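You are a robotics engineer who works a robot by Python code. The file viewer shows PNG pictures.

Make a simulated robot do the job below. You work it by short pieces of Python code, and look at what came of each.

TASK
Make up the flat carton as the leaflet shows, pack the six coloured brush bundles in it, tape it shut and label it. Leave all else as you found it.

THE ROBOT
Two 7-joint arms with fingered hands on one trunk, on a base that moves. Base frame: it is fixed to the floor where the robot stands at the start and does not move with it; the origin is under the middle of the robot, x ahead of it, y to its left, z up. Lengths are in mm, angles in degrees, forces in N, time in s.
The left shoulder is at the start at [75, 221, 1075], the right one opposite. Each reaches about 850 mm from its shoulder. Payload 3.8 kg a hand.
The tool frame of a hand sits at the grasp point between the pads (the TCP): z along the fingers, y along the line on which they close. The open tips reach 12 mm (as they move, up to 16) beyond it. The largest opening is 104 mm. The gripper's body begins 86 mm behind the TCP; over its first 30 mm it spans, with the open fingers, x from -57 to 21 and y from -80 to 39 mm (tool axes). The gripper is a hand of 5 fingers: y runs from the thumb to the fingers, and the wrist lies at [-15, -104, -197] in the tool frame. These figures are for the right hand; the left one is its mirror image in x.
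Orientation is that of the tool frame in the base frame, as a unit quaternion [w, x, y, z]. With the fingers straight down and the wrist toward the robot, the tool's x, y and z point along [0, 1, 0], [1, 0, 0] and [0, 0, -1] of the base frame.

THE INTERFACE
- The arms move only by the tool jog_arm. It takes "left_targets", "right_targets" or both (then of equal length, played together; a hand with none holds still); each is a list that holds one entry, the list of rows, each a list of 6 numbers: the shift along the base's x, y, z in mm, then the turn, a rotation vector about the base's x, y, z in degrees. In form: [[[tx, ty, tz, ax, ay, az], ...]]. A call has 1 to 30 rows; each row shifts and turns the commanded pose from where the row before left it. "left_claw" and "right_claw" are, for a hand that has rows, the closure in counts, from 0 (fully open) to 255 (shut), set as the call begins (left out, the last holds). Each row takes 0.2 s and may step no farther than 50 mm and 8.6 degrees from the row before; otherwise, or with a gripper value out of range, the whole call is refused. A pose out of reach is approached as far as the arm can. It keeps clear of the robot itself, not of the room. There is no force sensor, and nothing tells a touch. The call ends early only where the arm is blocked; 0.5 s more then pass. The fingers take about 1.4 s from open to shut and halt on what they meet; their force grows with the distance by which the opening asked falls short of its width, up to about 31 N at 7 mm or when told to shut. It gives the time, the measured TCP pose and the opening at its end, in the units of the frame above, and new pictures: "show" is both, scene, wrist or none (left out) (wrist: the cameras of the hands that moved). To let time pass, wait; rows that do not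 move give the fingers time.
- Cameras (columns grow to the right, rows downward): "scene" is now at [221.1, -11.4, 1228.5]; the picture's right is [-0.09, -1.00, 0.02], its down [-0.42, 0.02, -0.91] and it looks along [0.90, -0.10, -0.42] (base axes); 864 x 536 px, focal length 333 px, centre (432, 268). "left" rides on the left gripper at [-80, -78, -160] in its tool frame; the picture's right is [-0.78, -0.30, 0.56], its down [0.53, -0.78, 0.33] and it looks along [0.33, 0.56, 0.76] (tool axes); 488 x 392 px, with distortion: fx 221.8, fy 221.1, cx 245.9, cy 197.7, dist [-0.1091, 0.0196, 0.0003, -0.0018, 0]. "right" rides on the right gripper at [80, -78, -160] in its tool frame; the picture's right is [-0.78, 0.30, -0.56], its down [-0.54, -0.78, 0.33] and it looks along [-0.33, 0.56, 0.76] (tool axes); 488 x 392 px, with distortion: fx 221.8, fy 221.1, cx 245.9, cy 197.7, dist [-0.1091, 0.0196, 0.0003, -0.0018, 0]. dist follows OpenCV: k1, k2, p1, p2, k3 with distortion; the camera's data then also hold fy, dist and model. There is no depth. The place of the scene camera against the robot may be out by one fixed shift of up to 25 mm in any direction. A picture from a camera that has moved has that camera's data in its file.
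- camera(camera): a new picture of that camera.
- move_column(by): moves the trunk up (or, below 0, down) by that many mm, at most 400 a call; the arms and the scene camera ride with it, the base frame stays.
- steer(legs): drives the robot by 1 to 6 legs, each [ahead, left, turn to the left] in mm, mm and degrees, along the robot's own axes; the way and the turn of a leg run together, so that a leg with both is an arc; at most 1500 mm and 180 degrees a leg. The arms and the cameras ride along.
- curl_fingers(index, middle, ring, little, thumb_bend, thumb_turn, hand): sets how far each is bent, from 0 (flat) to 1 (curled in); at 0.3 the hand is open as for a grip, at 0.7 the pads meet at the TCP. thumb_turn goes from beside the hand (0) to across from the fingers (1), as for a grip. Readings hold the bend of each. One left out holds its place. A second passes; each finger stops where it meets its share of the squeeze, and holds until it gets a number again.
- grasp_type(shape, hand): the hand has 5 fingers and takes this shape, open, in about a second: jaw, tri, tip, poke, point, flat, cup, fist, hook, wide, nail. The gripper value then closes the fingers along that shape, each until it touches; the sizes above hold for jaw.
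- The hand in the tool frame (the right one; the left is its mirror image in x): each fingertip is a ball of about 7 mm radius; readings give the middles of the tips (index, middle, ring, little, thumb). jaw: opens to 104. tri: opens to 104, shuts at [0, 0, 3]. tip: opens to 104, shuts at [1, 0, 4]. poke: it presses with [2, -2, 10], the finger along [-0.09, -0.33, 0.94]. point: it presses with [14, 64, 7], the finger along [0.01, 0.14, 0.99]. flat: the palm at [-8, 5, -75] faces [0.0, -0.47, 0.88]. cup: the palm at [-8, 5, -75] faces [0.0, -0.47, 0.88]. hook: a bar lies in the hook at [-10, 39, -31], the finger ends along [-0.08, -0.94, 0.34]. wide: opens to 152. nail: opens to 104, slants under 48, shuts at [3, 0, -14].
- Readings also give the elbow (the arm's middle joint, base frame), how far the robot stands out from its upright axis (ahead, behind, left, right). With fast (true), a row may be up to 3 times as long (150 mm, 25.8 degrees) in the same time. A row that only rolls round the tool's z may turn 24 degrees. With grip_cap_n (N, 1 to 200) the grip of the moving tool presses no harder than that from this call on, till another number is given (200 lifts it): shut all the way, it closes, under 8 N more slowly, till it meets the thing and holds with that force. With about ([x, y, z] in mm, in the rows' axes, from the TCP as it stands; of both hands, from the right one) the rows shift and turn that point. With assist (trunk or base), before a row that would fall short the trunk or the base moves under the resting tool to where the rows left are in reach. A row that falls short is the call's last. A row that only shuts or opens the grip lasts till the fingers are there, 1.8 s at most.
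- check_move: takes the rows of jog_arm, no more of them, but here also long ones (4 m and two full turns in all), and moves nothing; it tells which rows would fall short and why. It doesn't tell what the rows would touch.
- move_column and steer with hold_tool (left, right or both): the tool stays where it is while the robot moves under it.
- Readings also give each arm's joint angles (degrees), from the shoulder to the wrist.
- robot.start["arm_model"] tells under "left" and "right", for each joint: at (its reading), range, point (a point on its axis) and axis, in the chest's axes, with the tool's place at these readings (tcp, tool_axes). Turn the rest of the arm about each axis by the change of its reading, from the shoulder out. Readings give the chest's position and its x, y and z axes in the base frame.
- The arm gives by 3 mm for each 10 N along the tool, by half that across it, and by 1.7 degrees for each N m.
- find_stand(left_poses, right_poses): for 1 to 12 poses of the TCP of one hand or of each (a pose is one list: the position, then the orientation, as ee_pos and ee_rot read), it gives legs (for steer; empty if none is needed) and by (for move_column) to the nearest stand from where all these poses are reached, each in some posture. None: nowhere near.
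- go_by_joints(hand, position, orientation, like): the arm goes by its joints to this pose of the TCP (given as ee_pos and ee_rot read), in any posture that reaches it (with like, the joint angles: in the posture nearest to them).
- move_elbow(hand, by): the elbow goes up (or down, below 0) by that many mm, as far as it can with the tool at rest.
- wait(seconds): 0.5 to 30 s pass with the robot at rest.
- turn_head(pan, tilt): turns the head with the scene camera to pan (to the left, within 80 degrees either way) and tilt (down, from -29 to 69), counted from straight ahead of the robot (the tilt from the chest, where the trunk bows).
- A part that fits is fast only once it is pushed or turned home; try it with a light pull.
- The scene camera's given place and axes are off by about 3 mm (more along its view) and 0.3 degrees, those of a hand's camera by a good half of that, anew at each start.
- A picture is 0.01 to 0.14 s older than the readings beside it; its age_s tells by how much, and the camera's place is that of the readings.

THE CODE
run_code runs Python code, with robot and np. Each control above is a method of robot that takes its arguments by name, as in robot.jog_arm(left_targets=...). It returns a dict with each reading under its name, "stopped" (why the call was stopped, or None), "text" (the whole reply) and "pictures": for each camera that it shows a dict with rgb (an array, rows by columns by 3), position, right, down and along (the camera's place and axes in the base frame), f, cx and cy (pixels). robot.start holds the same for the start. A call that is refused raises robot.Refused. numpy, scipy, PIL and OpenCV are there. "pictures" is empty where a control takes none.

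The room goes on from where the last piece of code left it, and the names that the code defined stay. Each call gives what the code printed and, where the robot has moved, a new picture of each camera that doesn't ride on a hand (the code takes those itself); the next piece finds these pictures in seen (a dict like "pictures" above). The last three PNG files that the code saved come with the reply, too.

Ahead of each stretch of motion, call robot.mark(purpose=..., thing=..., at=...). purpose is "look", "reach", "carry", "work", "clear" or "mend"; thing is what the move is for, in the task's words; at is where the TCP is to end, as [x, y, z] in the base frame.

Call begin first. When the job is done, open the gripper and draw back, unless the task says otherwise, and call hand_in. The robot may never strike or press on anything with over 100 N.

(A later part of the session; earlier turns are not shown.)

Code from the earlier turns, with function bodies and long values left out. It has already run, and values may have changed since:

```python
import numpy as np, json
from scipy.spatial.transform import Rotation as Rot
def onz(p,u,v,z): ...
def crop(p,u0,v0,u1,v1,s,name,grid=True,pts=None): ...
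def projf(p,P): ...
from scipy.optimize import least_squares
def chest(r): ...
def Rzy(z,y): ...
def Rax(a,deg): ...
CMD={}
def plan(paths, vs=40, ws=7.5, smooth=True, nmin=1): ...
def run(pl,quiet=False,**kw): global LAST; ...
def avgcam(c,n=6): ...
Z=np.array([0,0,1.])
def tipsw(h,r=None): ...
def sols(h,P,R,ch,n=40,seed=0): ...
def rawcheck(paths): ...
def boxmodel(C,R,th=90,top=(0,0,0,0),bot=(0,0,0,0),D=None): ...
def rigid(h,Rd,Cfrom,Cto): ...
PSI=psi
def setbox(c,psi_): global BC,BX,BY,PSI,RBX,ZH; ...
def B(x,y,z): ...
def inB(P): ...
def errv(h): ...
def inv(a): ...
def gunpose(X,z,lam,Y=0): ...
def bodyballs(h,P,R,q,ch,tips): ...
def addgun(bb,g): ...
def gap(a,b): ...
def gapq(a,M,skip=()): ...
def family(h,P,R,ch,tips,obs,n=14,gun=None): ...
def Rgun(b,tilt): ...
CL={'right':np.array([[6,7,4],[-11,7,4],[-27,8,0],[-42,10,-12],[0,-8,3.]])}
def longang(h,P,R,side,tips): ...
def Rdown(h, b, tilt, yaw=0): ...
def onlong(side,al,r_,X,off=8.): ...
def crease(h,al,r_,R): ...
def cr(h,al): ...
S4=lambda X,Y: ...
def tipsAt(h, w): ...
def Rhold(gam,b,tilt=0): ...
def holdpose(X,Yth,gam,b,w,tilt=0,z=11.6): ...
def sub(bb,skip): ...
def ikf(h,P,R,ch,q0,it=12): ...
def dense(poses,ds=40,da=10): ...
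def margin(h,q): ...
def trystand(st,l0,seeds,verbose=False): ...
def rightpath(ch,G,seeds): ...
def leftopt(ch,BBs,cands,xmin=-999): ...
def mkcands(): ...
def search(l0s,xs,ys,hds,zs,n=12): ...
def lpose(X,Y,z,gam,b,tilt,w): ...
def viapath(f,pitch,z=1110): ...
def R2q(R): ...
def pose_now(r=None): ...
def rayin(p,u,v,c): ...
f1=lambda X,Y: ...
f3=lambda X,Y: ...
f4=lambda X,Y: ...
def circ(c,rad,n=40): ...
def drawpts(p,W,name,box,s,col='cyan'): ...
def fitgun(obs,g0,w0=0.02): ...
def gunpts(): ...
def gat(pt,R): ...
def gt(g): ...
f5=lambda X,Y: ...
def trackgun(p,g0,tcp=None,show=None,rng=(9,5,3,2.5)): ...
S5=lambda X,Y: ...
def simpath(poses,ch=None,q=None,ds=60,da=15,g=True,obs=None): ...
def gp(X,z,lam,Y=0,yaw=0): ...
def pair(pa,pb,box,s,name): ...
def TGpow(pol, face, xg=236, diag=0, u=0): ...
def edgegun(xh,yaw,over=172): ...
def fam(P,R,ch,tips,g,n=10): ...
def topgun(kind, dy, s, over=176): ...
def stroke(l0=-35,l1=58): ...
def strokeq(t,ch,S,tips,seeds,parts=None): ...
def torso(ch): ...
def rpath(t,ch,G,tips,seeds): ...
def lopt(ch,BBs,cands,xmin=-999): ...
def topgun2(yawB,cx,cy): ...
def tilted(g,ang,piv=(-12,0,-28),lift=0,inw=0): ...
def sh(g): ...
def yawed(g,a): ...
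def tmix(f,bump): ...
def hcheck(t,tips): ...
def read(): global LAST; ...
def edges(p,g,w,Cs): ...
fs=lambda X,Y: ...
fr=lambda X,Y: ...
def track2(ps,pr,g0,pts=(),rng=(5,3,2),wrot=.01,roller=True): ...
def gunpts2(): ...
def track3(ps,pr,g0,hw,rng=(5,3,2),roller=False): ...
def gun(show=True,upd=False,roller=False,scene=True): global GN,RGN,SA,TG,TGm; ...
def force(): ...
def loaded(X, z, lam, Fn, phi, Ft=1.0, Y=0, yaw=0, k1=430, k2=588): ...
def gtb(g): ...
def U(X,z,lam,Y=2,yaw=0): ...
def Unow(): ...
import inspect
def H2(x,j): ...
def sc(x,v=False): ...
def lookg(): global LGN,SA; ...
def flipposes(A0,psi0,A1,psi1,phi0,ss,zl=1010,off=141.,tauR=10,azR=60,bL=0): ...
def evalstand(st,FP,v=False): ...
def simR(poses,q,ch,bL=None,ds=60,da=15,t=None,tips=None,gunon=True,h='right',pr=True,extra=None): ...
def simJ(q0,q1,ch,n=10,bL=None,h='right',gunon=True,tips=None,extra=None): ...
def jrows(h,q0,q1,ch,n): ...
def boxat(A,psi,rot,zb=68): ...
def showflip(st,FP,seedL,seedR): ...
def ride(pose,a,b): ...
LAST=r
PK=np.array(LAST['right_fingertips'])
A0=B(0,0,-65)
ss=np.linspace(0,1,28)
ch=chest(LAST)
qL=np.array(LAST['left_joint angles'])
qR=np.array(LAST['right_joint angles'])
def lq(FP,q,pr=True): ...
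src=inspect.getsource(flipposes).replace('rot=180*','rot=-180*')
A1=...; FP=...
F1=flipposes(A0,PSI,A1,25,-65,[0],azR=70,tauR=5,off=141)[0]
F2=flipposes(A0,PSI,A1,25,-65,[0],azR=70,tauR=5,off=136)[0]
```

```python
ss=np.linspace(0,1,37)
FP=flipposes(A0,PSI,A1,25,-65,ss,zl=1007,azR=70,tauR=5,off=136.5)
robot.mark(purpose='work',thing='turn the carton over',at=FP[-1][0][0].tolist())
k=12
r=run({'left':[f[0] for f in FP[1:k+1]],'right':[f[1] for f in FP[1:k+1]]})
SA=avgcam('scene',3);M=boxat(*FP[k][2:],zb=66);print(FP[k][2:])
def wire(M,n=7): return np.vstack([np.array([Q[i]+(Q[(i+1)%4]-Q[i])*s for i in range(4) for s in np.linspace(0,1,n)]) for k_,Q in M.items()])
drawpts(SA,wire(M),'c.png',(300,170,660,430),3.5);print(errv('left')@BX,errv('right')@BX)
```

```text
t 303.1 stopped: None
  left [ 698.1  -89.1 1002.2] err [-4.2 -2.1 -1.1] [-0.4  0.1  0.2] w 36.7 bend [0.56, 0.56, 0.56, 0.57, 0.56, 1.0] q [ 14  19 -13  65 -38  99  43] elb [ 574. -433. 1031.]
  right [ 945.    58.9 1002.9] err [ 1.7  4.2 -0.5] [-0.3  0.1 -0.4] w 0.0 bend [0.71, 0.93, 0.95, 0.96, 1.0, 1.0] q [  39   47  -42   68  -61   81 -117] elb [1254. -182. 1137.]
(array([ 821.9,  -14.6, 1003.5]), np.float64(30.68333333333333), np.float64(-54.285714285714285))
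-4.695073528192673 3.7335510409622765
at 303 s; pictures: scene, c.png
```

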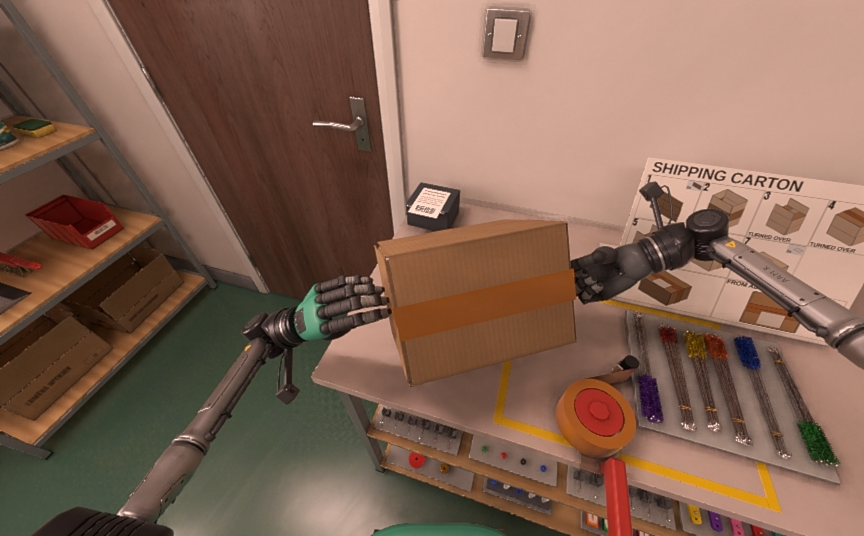

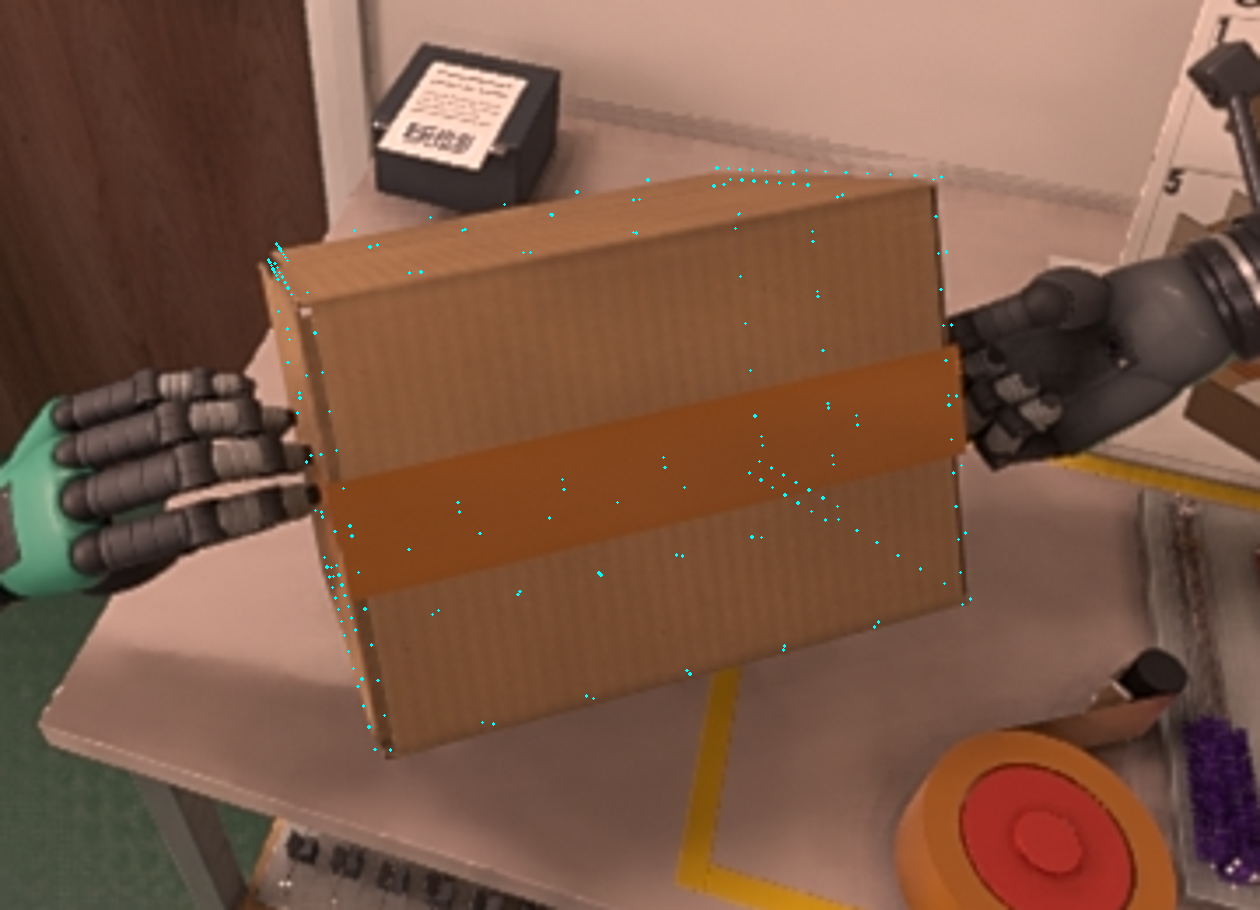

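```python
k2=34
r=run({'left':[f[0] for f in FP[k+1:k2+1]],'right':[f[1] for f in FP[k+1:k2+1]]})
SA=avgcam('scene',5);M=boxat(*FP[k2][2:],zb=66);print(FP[k2][2:])
drawpts(SA,wire(M),'c.png',(330,200,630,440),4.5);print(errv('left')@BX,errv('right')@BX)
```

```text
t 308.2 stopped: None
  left [683.2 -59.7 906.7] err [-4.7 -1.5 -0.4] [-0.2 -0.1 -0. ] w 38.9 bend [0.56, 0.56, 0.56, 0.57, 0.54, 1.0] q [ 20  34 -29  79 -84  80 -61] elb [ 505. -438. 1069.]
  right [944.5  59.  909.2] err [1.8 2.1 1.3] [-0.  -0.2 -0.2] w 0.0 bend [0.7, 0.93, 0.95, 0.96, 1.0, 1.0] q [  34   40  -43   56  -62   74 -127] elb [1232. -189. 1112.]
(array([815.,   0., 908.]), np.float64(25.0), np.float64(-180.0))
-4.745500141428766 2.672508246874094
at 308 s; pictures: scene, c.png
```

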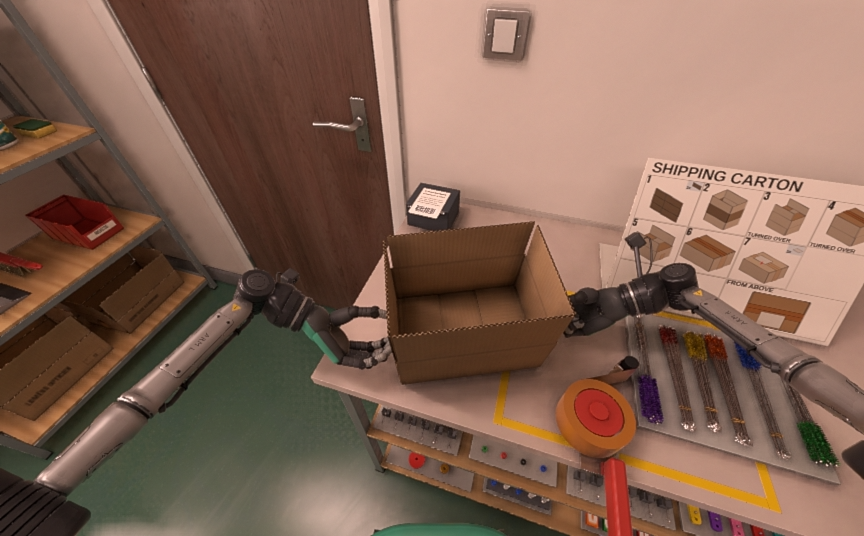

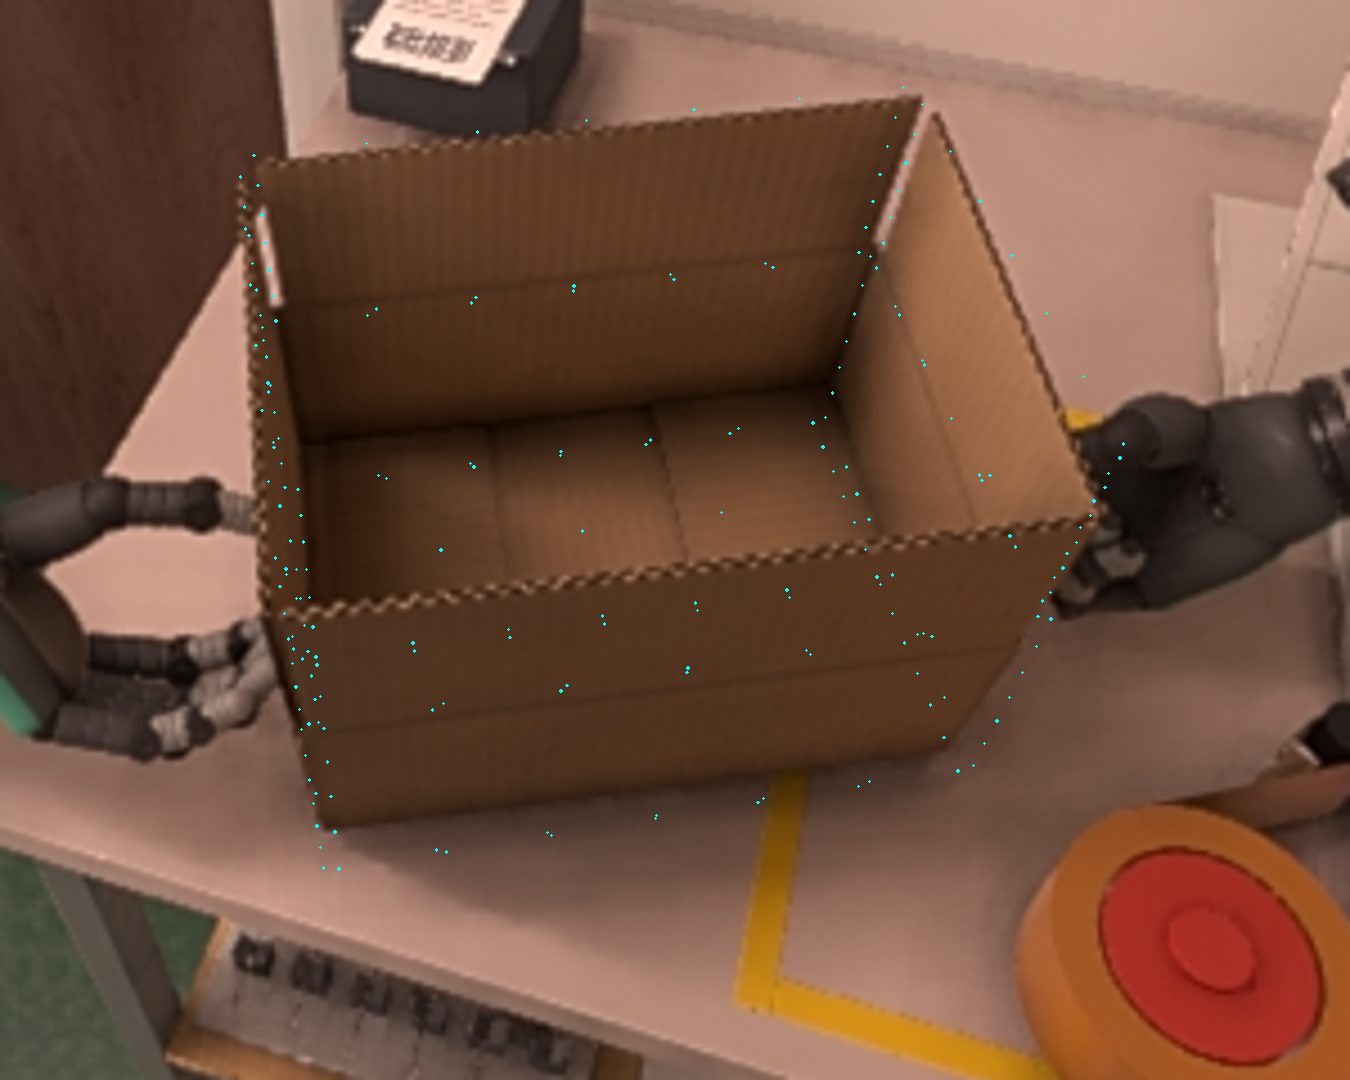

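```python
def fit6(o,obs,C0,R0,top0=(0,0,0,0),wt=.3):
    mod=lambda x:boxmodel(C0+x[:3],Rot.from_rotvec(np.radians(x[3:6]))*R0,top=tuple(np.array(top0)+x[6:10]),bot=(90,90,90,90))
    def f(x):
        M=mod(x);return np.concatenate([np.array(projf(o[c],M[k][i][None]))[0]-[u,v] for k,i,c,u,v in obs]+[x[:6]*.02,x[6:]*wt])
    s=least_squares(f,np.zeros(10));print('res',np.abs(s.fun[:2*len(obs)]).max().round(1),s.x)
    return C0+s.x[:3],Rot.from_rotvec(np.radians(s.x[3:6]))*R0,mod(s.x)
obs=[('t2',2,'scene',387.1,236),('t2',3,'scene',534.7,221.6),('t0',3,'scene',391.8,336.2),('t0',2,'scene',571.8,315.6),('w0',0,'scene',402,383),('w0',1,'scene',540.7,365),('w2',1,'scene',397.3,298.8),('w2',0,'scene',515.6,286.3),('w2',2,'scene',392.6,267.8),('w2',3,'scene',525.3,255.5)]
Cb,Rb,M=fit6({'scene':SA},obs,np.array([815,0,898.]),Rax(Z,25))
print(Cb,Rb.as_euler('ZYX',degrees=True),[ (k,Q[:,2].min().round()) for k,Q in M.items() if k[0]=='b'])
drawpts(SA,wire(M),'c.png',(330,200,630,440),4.5)
```

```text
res 1.4 [ -2.9  16.5 -13.    7.    0.8  -3.   -1.    0.    0.7   0. ]
[812.1  16.5 885. ] [21.9 -2.1  6.7] [('b0', np.float64(812.0)), ('b1', np.float64(822.0)), ('b2', np.float64(823.0)), ('b3', np.float64(815.0))]
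at 308 s; pictures: c.png
```

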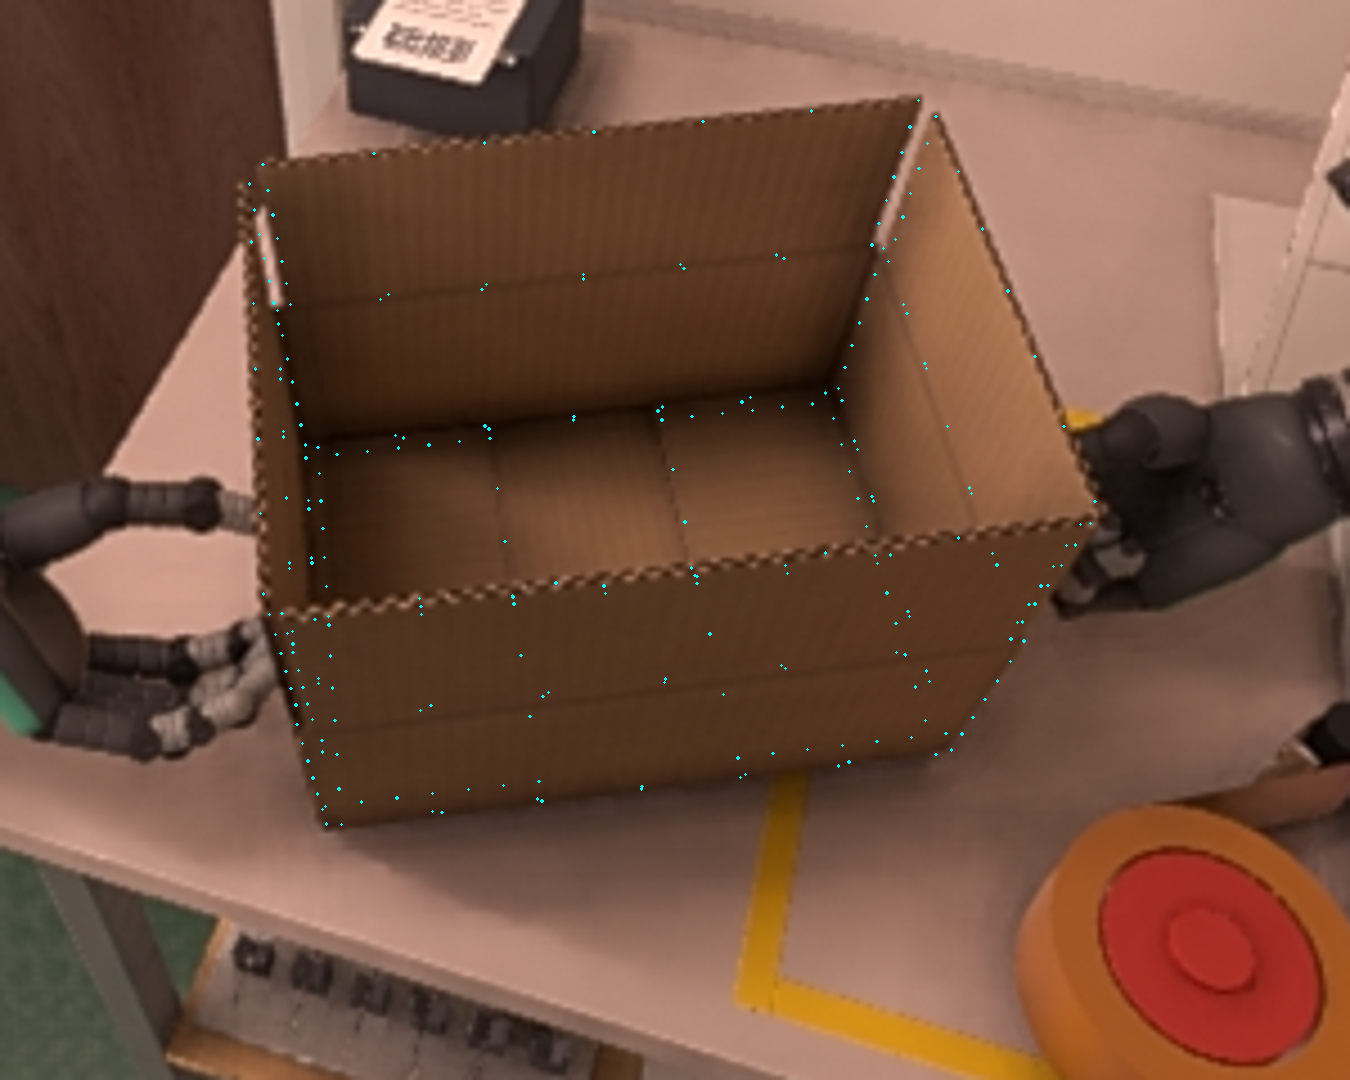

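```python
RGN=avgcam('right',3);LGN=avgcam('left',3)
drawpts(RGN,wire(M),'r.png',(0,0,488,392),2.5);drawpts(LGN,wire(M),'l.png',(0,0,488,392),2.5)
```

```text
at 308 s; pictures: r.png, l.png
```

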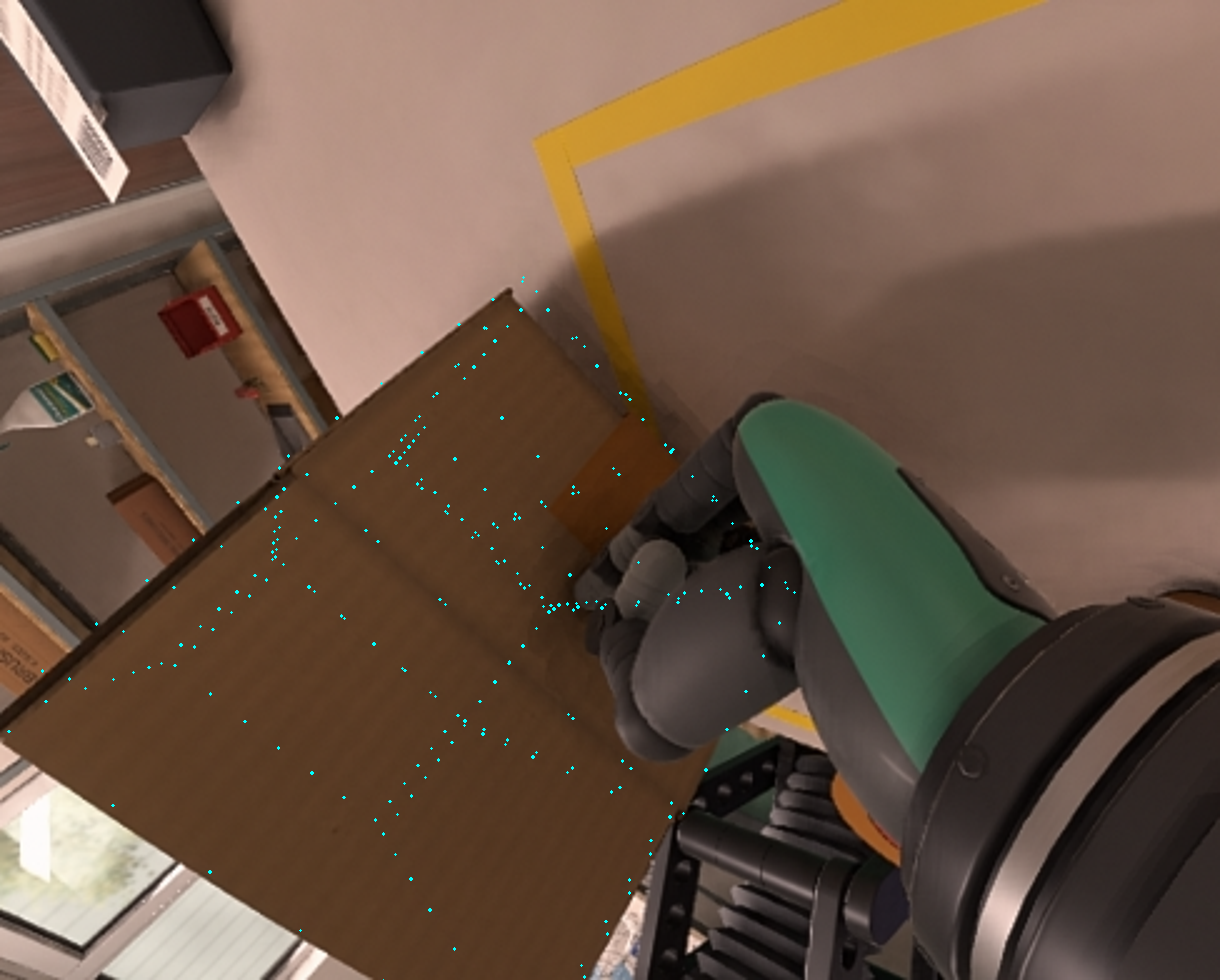

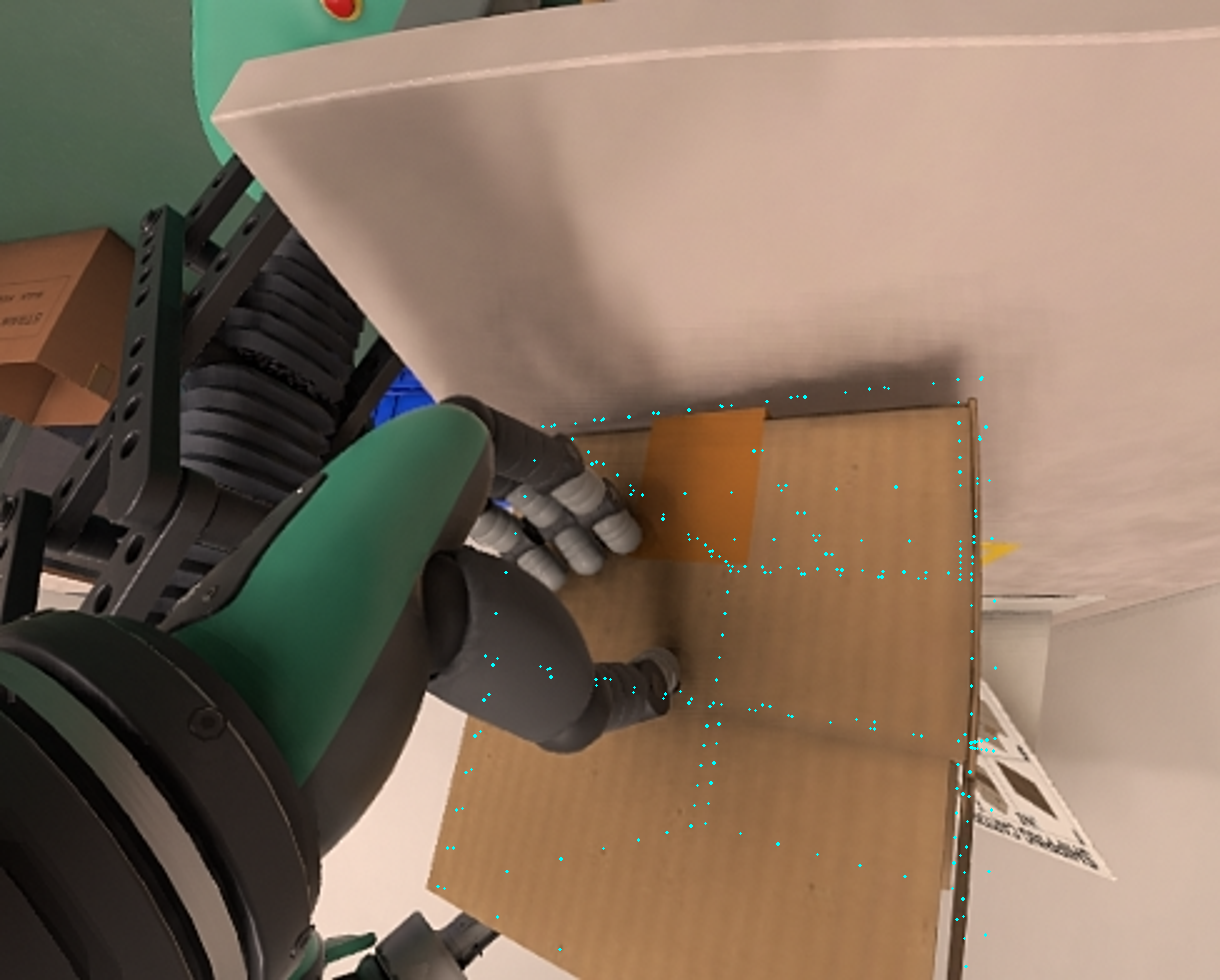

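```python
obs2=obs+[('w2',0,'right',203.5,117.5),('w2',3,'right',116,188.5),('w1',3,'right',272.5,325),('w2',1,'left',389,161.5),('w2',2,'left',386,304),('t3',2,'left',171,354.5)]
Cb,Rb,M=fit6({'scene':SA,'right':RGN,'left':LGN},obs2,np.array([815,0,898.]),Rax(Z,25))
print(Cb,Rb.as_euler('ZYX',degrees=True),[ (k,Q[:,2].min().round()) for k,Q in M.items() if k[0]=='b'])
print(Rb.inv().apply(tipsw('left')-Cb),Rb.inv().apply(tipsw('right')-Cb)[0])
```

```text
res 4.4 [-2.9 12.3 -9.8  8.1  2.  -2.4  3.2  0.  -0.6 -0.4]
[812.1  12.3 888.2] [22.5 -1.4  8.2] [('b0', np.float64(814.0)), ('b1', np.float64(823.0)), ('b2', np.float64(828.0)), ('b3', np.float64(818.0))]
[[-142.4  -22.3    0. ]
 [-142.5  -37.1    8.7]
 [-145.1  -50.7   17.5]
 [-156.1  -64.4   25.7]
 [-144.6    0.8   47.3]] [137.6  -2.3  17.6]
at 308 s; pictures: none, as the robot has not moved
```

```python
Rt=Rax(Z,23);Ct=np.array([*(Cb+Rt.apply([0,9,0]))[:2],878.5]);Rd=Rt*Rb.inv()
pL=rigid('left',Rd,Cb,Ct);tipR=CMD['right'][1].apply(PK[0])+CMD['right'][0];pR=(CMD['right'][0]+(Ct+Rd.apply(tipR-Cb)-tipR),CMD['right'][1])
print(pL[0]-CMD['left'][0],pR[0]-CMD['right'][0])
robot.mark(purpose='carry',thing='carton',at=pL[0].tolist())
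r=run(plan({'left':[pL],'right':[pR]},vs=4,ws=2))
SA=avgcam('scene',5);LGN=avgcam('left',3);M=boxmodel(Ct,Rt,bot=(90,90,90,90))
drawpts(SA,wire(M),'c.png',(330,200,630,440),4.5);drawpts(LGN,wire(M),'l.png',(0,0,488,392),2.5)
```

```text
[-3.7 10.4 -3.9] [ -4.5  11.9 -12.3]
t 309.7 stopped: None
  left [679.9 -49.  902.5] err [-4.3 -1.2 -0.7] [-0.1  0.2 -0.1] w 39.3 bend [0.56, 0.56, 0.56, 0.57, 0.53, 1.0] q [ 26  31 -31  71 -83  85 -56] elb [ 512. -412. 1074.]
  right [940.1  72.1 896.6] err [1.9 3.3 1. ] [-0.1  0.1 -0.6] w 0.0 bend [0.7, 0.93, 0.95, 0.96, 1.0, 1.0] q [  38   35  -44   46  -63   76 -130] elb [1207. -175. 1111.]
at 310 s; pictures: scene, c.png, l.png
```

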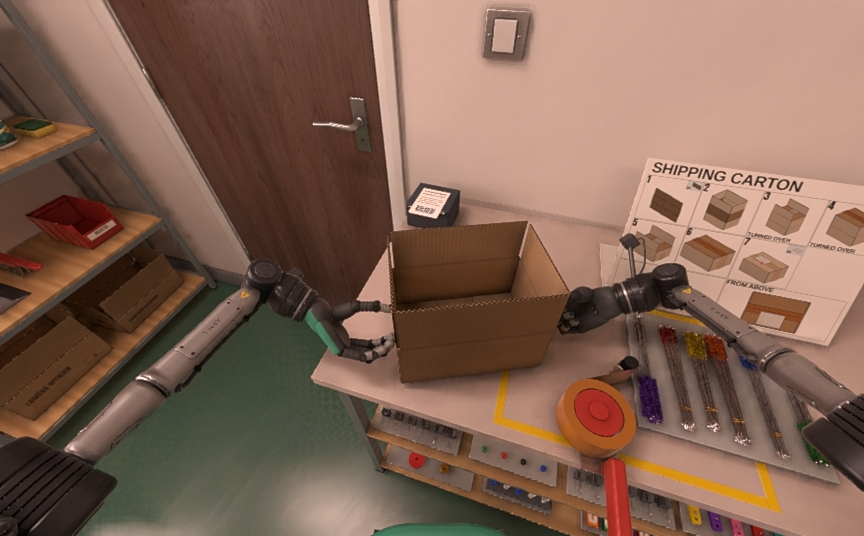

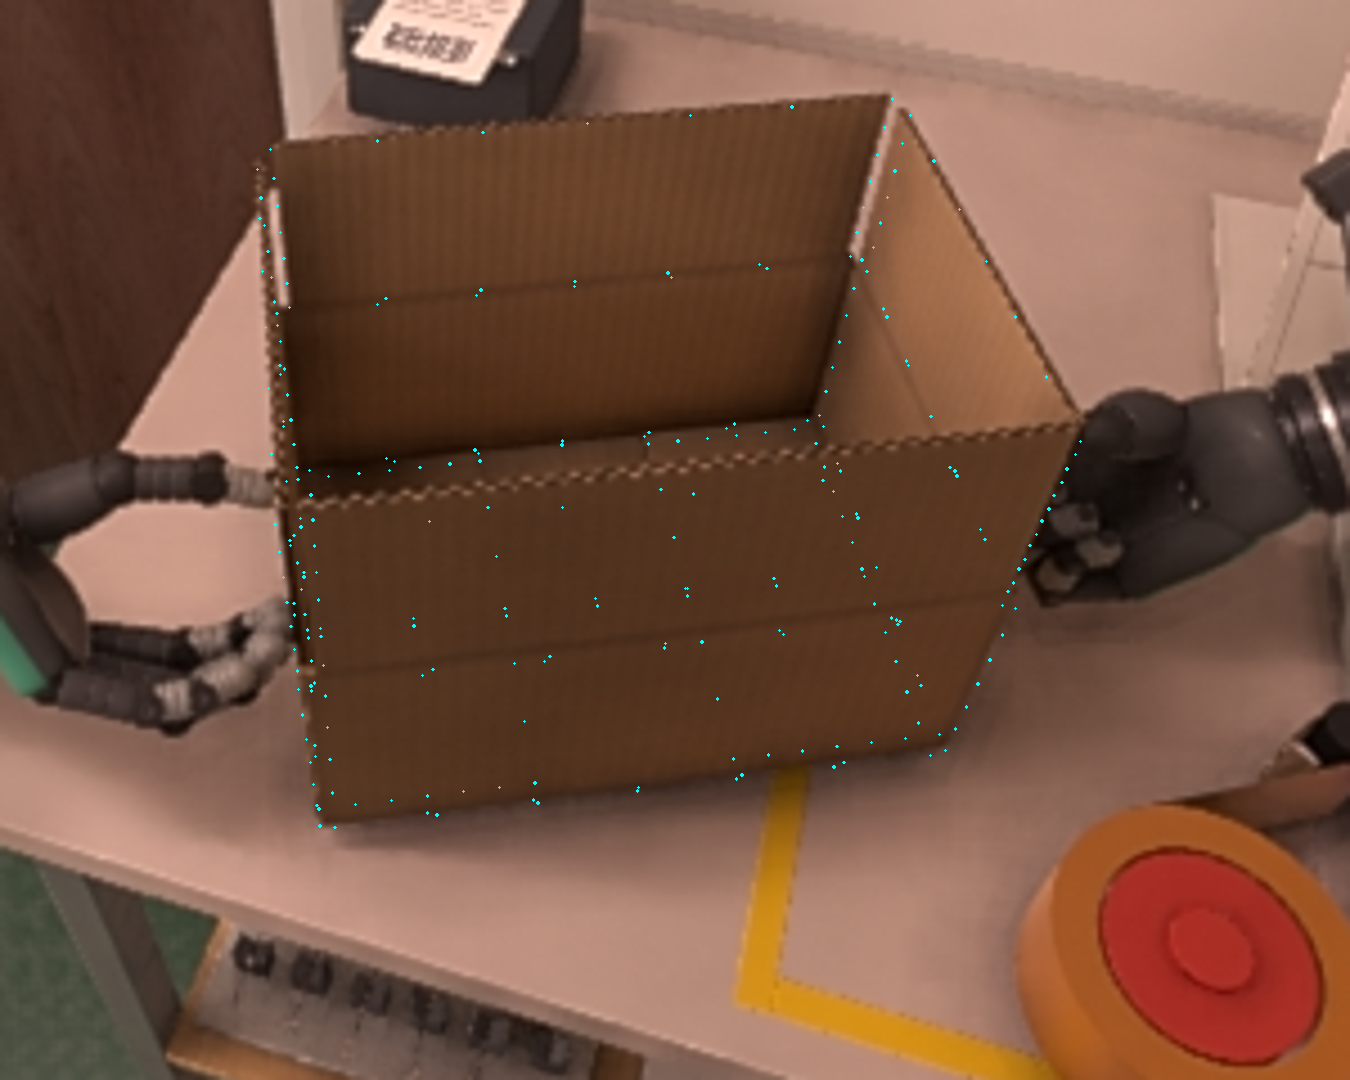

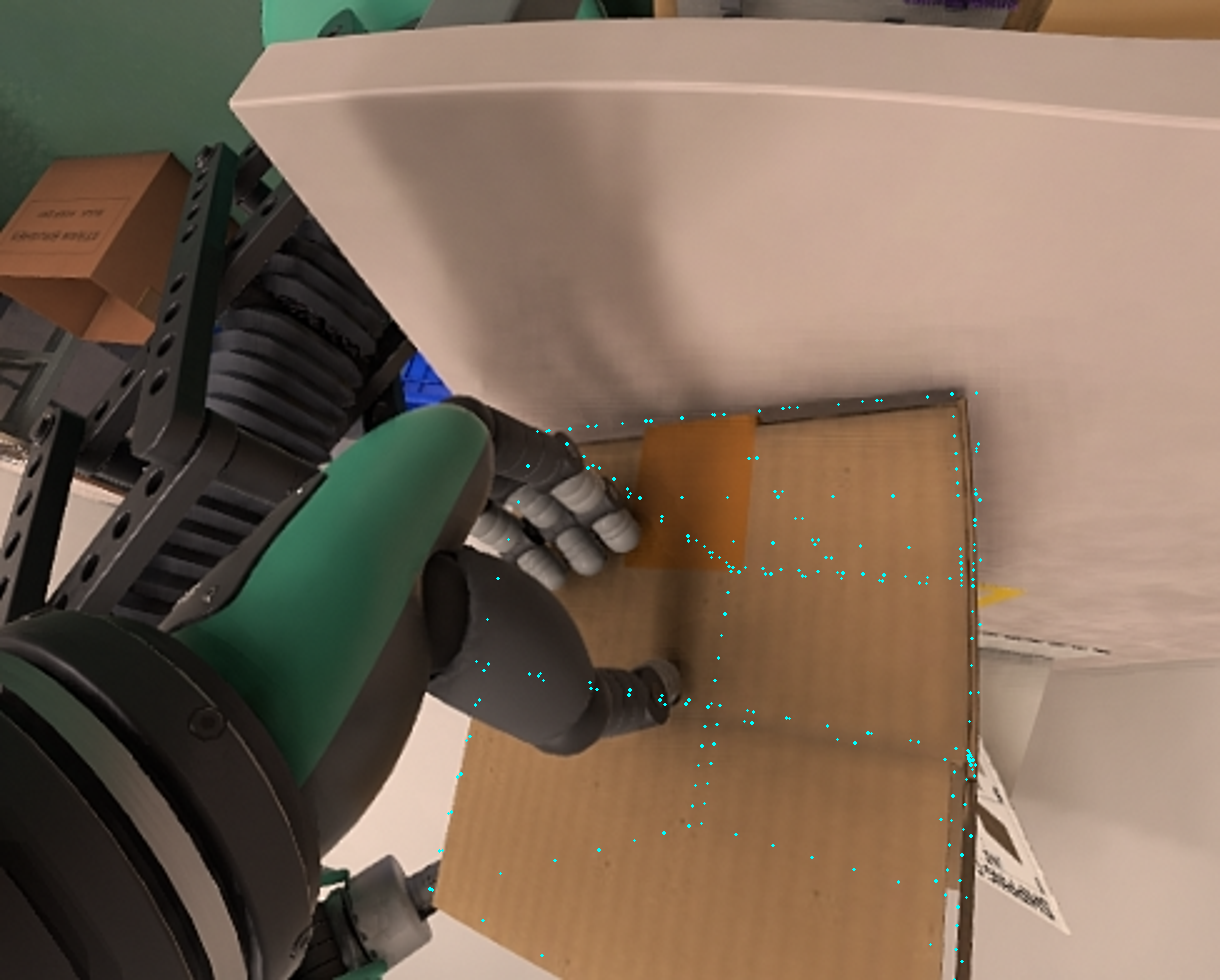

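```python
setbox([*Ct[:2],877],23)
Pl,Rl=CMD['left'];Pr,Rr=CMD['right']
robot.mark(purpose='clear',thing='carton',at=(Pr+BX*50+Z*40).tolist())
r=run(plan({'left':[(Pl-Z*3.5,Rl),(Pl-Z*3.5-BX*9,Rl),(Pl-BX*45+Z*25,Rl)],'right':[(Pr-Z*3.5,Rr),(Pr-Z*3.5+BX*9,Rr),(Pr+BX*55+Z*55-BY*10,Rr)]},vs=[2,4,25],smooth=False))
SA=avgcam('scene',10);RGN=avgcam('right',4)
crop(SA,610,290,850,490,6,'c.png');crop(RGN,0,0,488,392,2.5,'r.png')
```

```text
t 312.4 stopped: None
  left [642.6 -66.2 928.1] err [-0.2 -0.8 -0.1] [ 0.   0.  -0.1] w 36.1 bend [0.57, 0.56, 0.56, 0.57, 0.56, 1.0] q [ 24  37 -28  75 -79  88 -56] elb [ 488. -431. 1089.]
  right [990.8  81.8 952.9] err [-2.   0.8  2.3] [-0.3  0.2 -0.3] w 0.0 bend [0.71, 0.93, 0.95, 0.96, 1.0, 1.0] q [  38   44  -41   53  -61   82 -126] elb [1247. -178. 1131.]
at 312 s; pictures: scene, c.png, r.png
```

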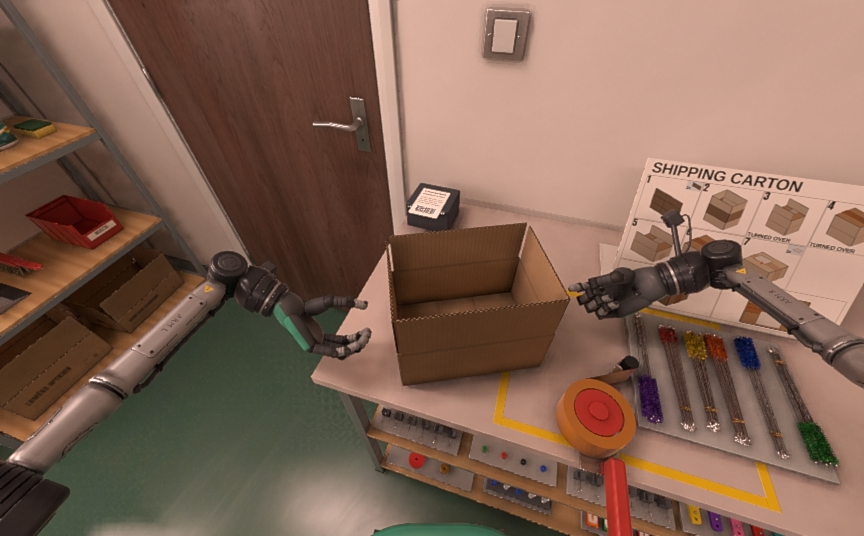

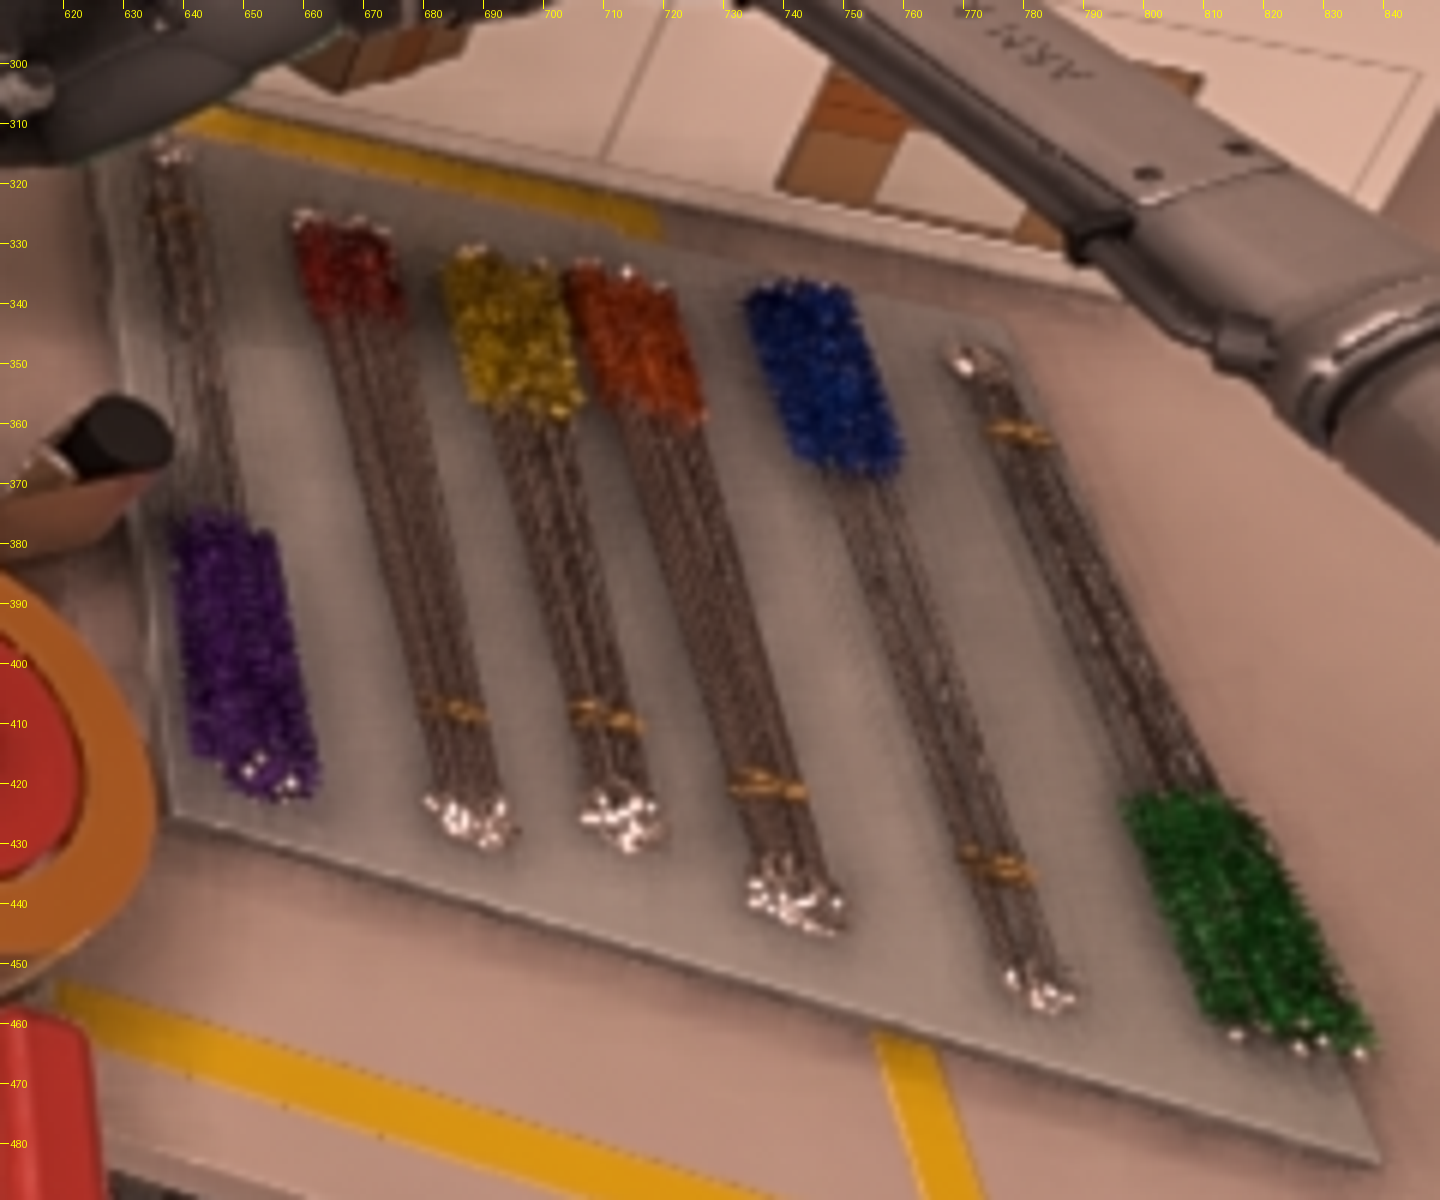

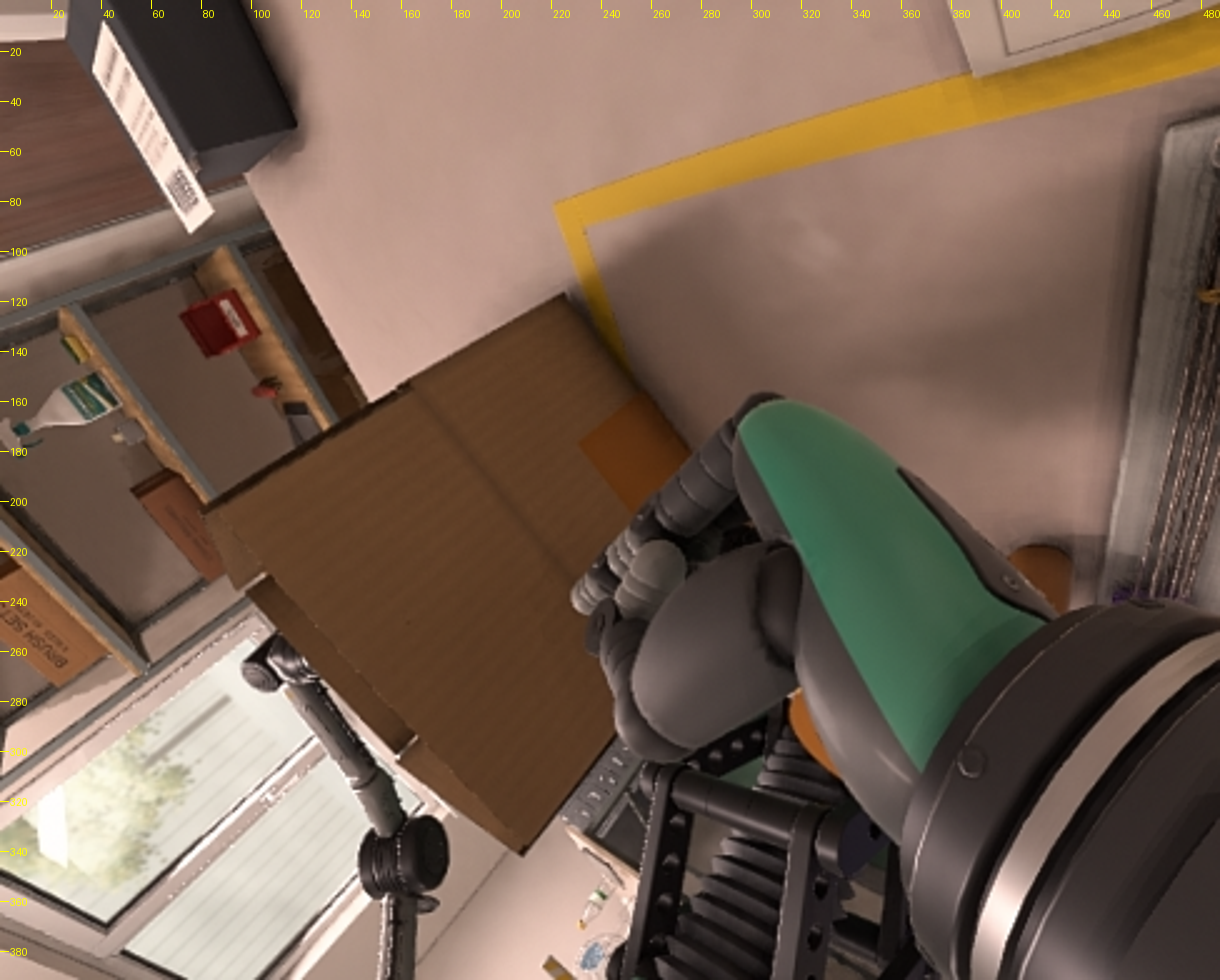

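```python
BP={'purple':[(653,420),(646,377),(638,314)],'red':[(666,327),(669,342),(688,428)],'yellow':[(692,333),(697,358),(713,428)],'orange':[(712,335),(719,359),(742,442)],'blue':[(743,338),(750,367),(783,456)],'green':[(826,463),(807,423),(772,349)]}
BU={}
for k,v in BP.items():
    p=[onz(SA,*uv,z) for uv,z in zip(v,(833,833,828))];BU[k]=p;d=p[0]-p[2];print(k,np.round(p).tolist(),'len %.0f head %.0f yaw %.1f'%(np.linalg.norm(d[:2]),np.linalg.norm(p[0]-p[1]),np.degrees(np.arctan2(d[1],d[0]))))
def Rg(yaw,tilt,b=7): return Rzy(-Z,Rax(Z,yaw).apply([1,0,0]))*Rax([1,0,0],tilt)*Rax([0,1,0],b)
R_=Rg(0,15);print(R_.apply([-15,-104,-197]),R_.apply([80,-78,-160]),R_.apply(CL['right']))
ch=chest(LAST)
for nm,P,R in[('red',np.array([1213,45,830.]),Rg(0,15)),('green',np.array([1405,45,830.]),Rg(0,15)),('far',B(0,64,-85),Rg(PSI-90,45)),('near',B(0,-64,-85),Rg(PSI+90,45))]:
    S=sols('right',P,R,ch,20);print(nm);print(S[::3].round().astype(int))
```

```text
purple [[1152.0, -66.0, 833.0], [1153.0, 13.0, 833.0], [1160.0, 164.0, 828.0]] len 230 head 79 yaw -92.0
red [[1208.0, 141.0, 833.0], [1207.0, 104.0, 833.0], [1209.0, -61.0, 828.0]] len 202 head 37 yaw 90.0
yellow [[1256.0, 139.0, 833.0], [1252.0, 81.0, 833.0], [1248.0, -50.0, 828.0]] len 189 head 59 yaw 87.6
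orange [[1294.0, 145.0, 833.0], [1292.0, 90.0, 833.0], [1287.0, -61.0, 828.0]] len 206 head 56 yaw 88.2
blue [[1351.0, 154.0, 833.0], [1342.0, 87.0, 833.0], [1342.0, -67.0, 828.0]] len 221 head 68 yaw 87.7
green [[1398.0, -62.0, 833.0], [1397.0, -1.0, 833.0], [1402.0, 146.0, 828.0]] len 208 head 61 yaw -91.1
[-50.3 -38.9 214. ] [-31.7  59.9 183. ] [[  8.8   6.5  -5.6]
 [  8.1 -10.2  -7.2]
 [ 10.4 -26.1  -5.7]
 [ 13.1 -43.8   3.7]
 [-11.3   0.8  -0.2]]
red
[[   6    5   22   95  162   93  -95 1130 -320 1011]
 [  15  -11   38   95  -35  -85   70 1045 -301 1021]
 [  25  -21   52   95  133   77 -120  991 -275 1049]
 [   0   33    0   95   10  -94  111 1254 -310 1053]
 [   2   46  -12   95 -157   91  -58 1296 -291 1091]
 [  86  -21  128   95  -90  -29   38  951 -134 1254]]
green
[[  11   19   41   77   -9  -81   66 1199 -284 1036]
 [  28    6   63   77  -32  -74   47 1122 -227 1047]
 [  -4   40   20   77 -162   80  -92 1293 -316 1080]
 [  -6   47   13   77   26  -77   94 1317 -316 1103]
 [  61    1  101   77  -65  -52   26 1072 -131 1145]
 [  34   82  -71   77   63  -54  120 1368 -256 1244]]
far
[[  32  -11  -25   61   -4  -88 -155  996 -236 1067]
 [  29  -21   -9   62  159   86   15  961 -264 1071]
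 [  40    0  -46   62 -162   87   37 1033 -193 1082]
 [  52    8  -69   61   39  -81 -132 1055 -152 1119]
 [  54    9  -74   62 -136   79   50 1057 -144 1129]]
near
[[  26  -19    1   69  -13 -102    4  974 -268 1061]
 [  26  -21    4   69  -15 -102    3  969 -270 1063]
 [  34    6  -35   69   30  -99   28 1071 -204 1065]
 [  47   18  -61   69   56  -88   39 1109 -155 1108]]
at 312 s; pictures: none, as the robot has not moved
```

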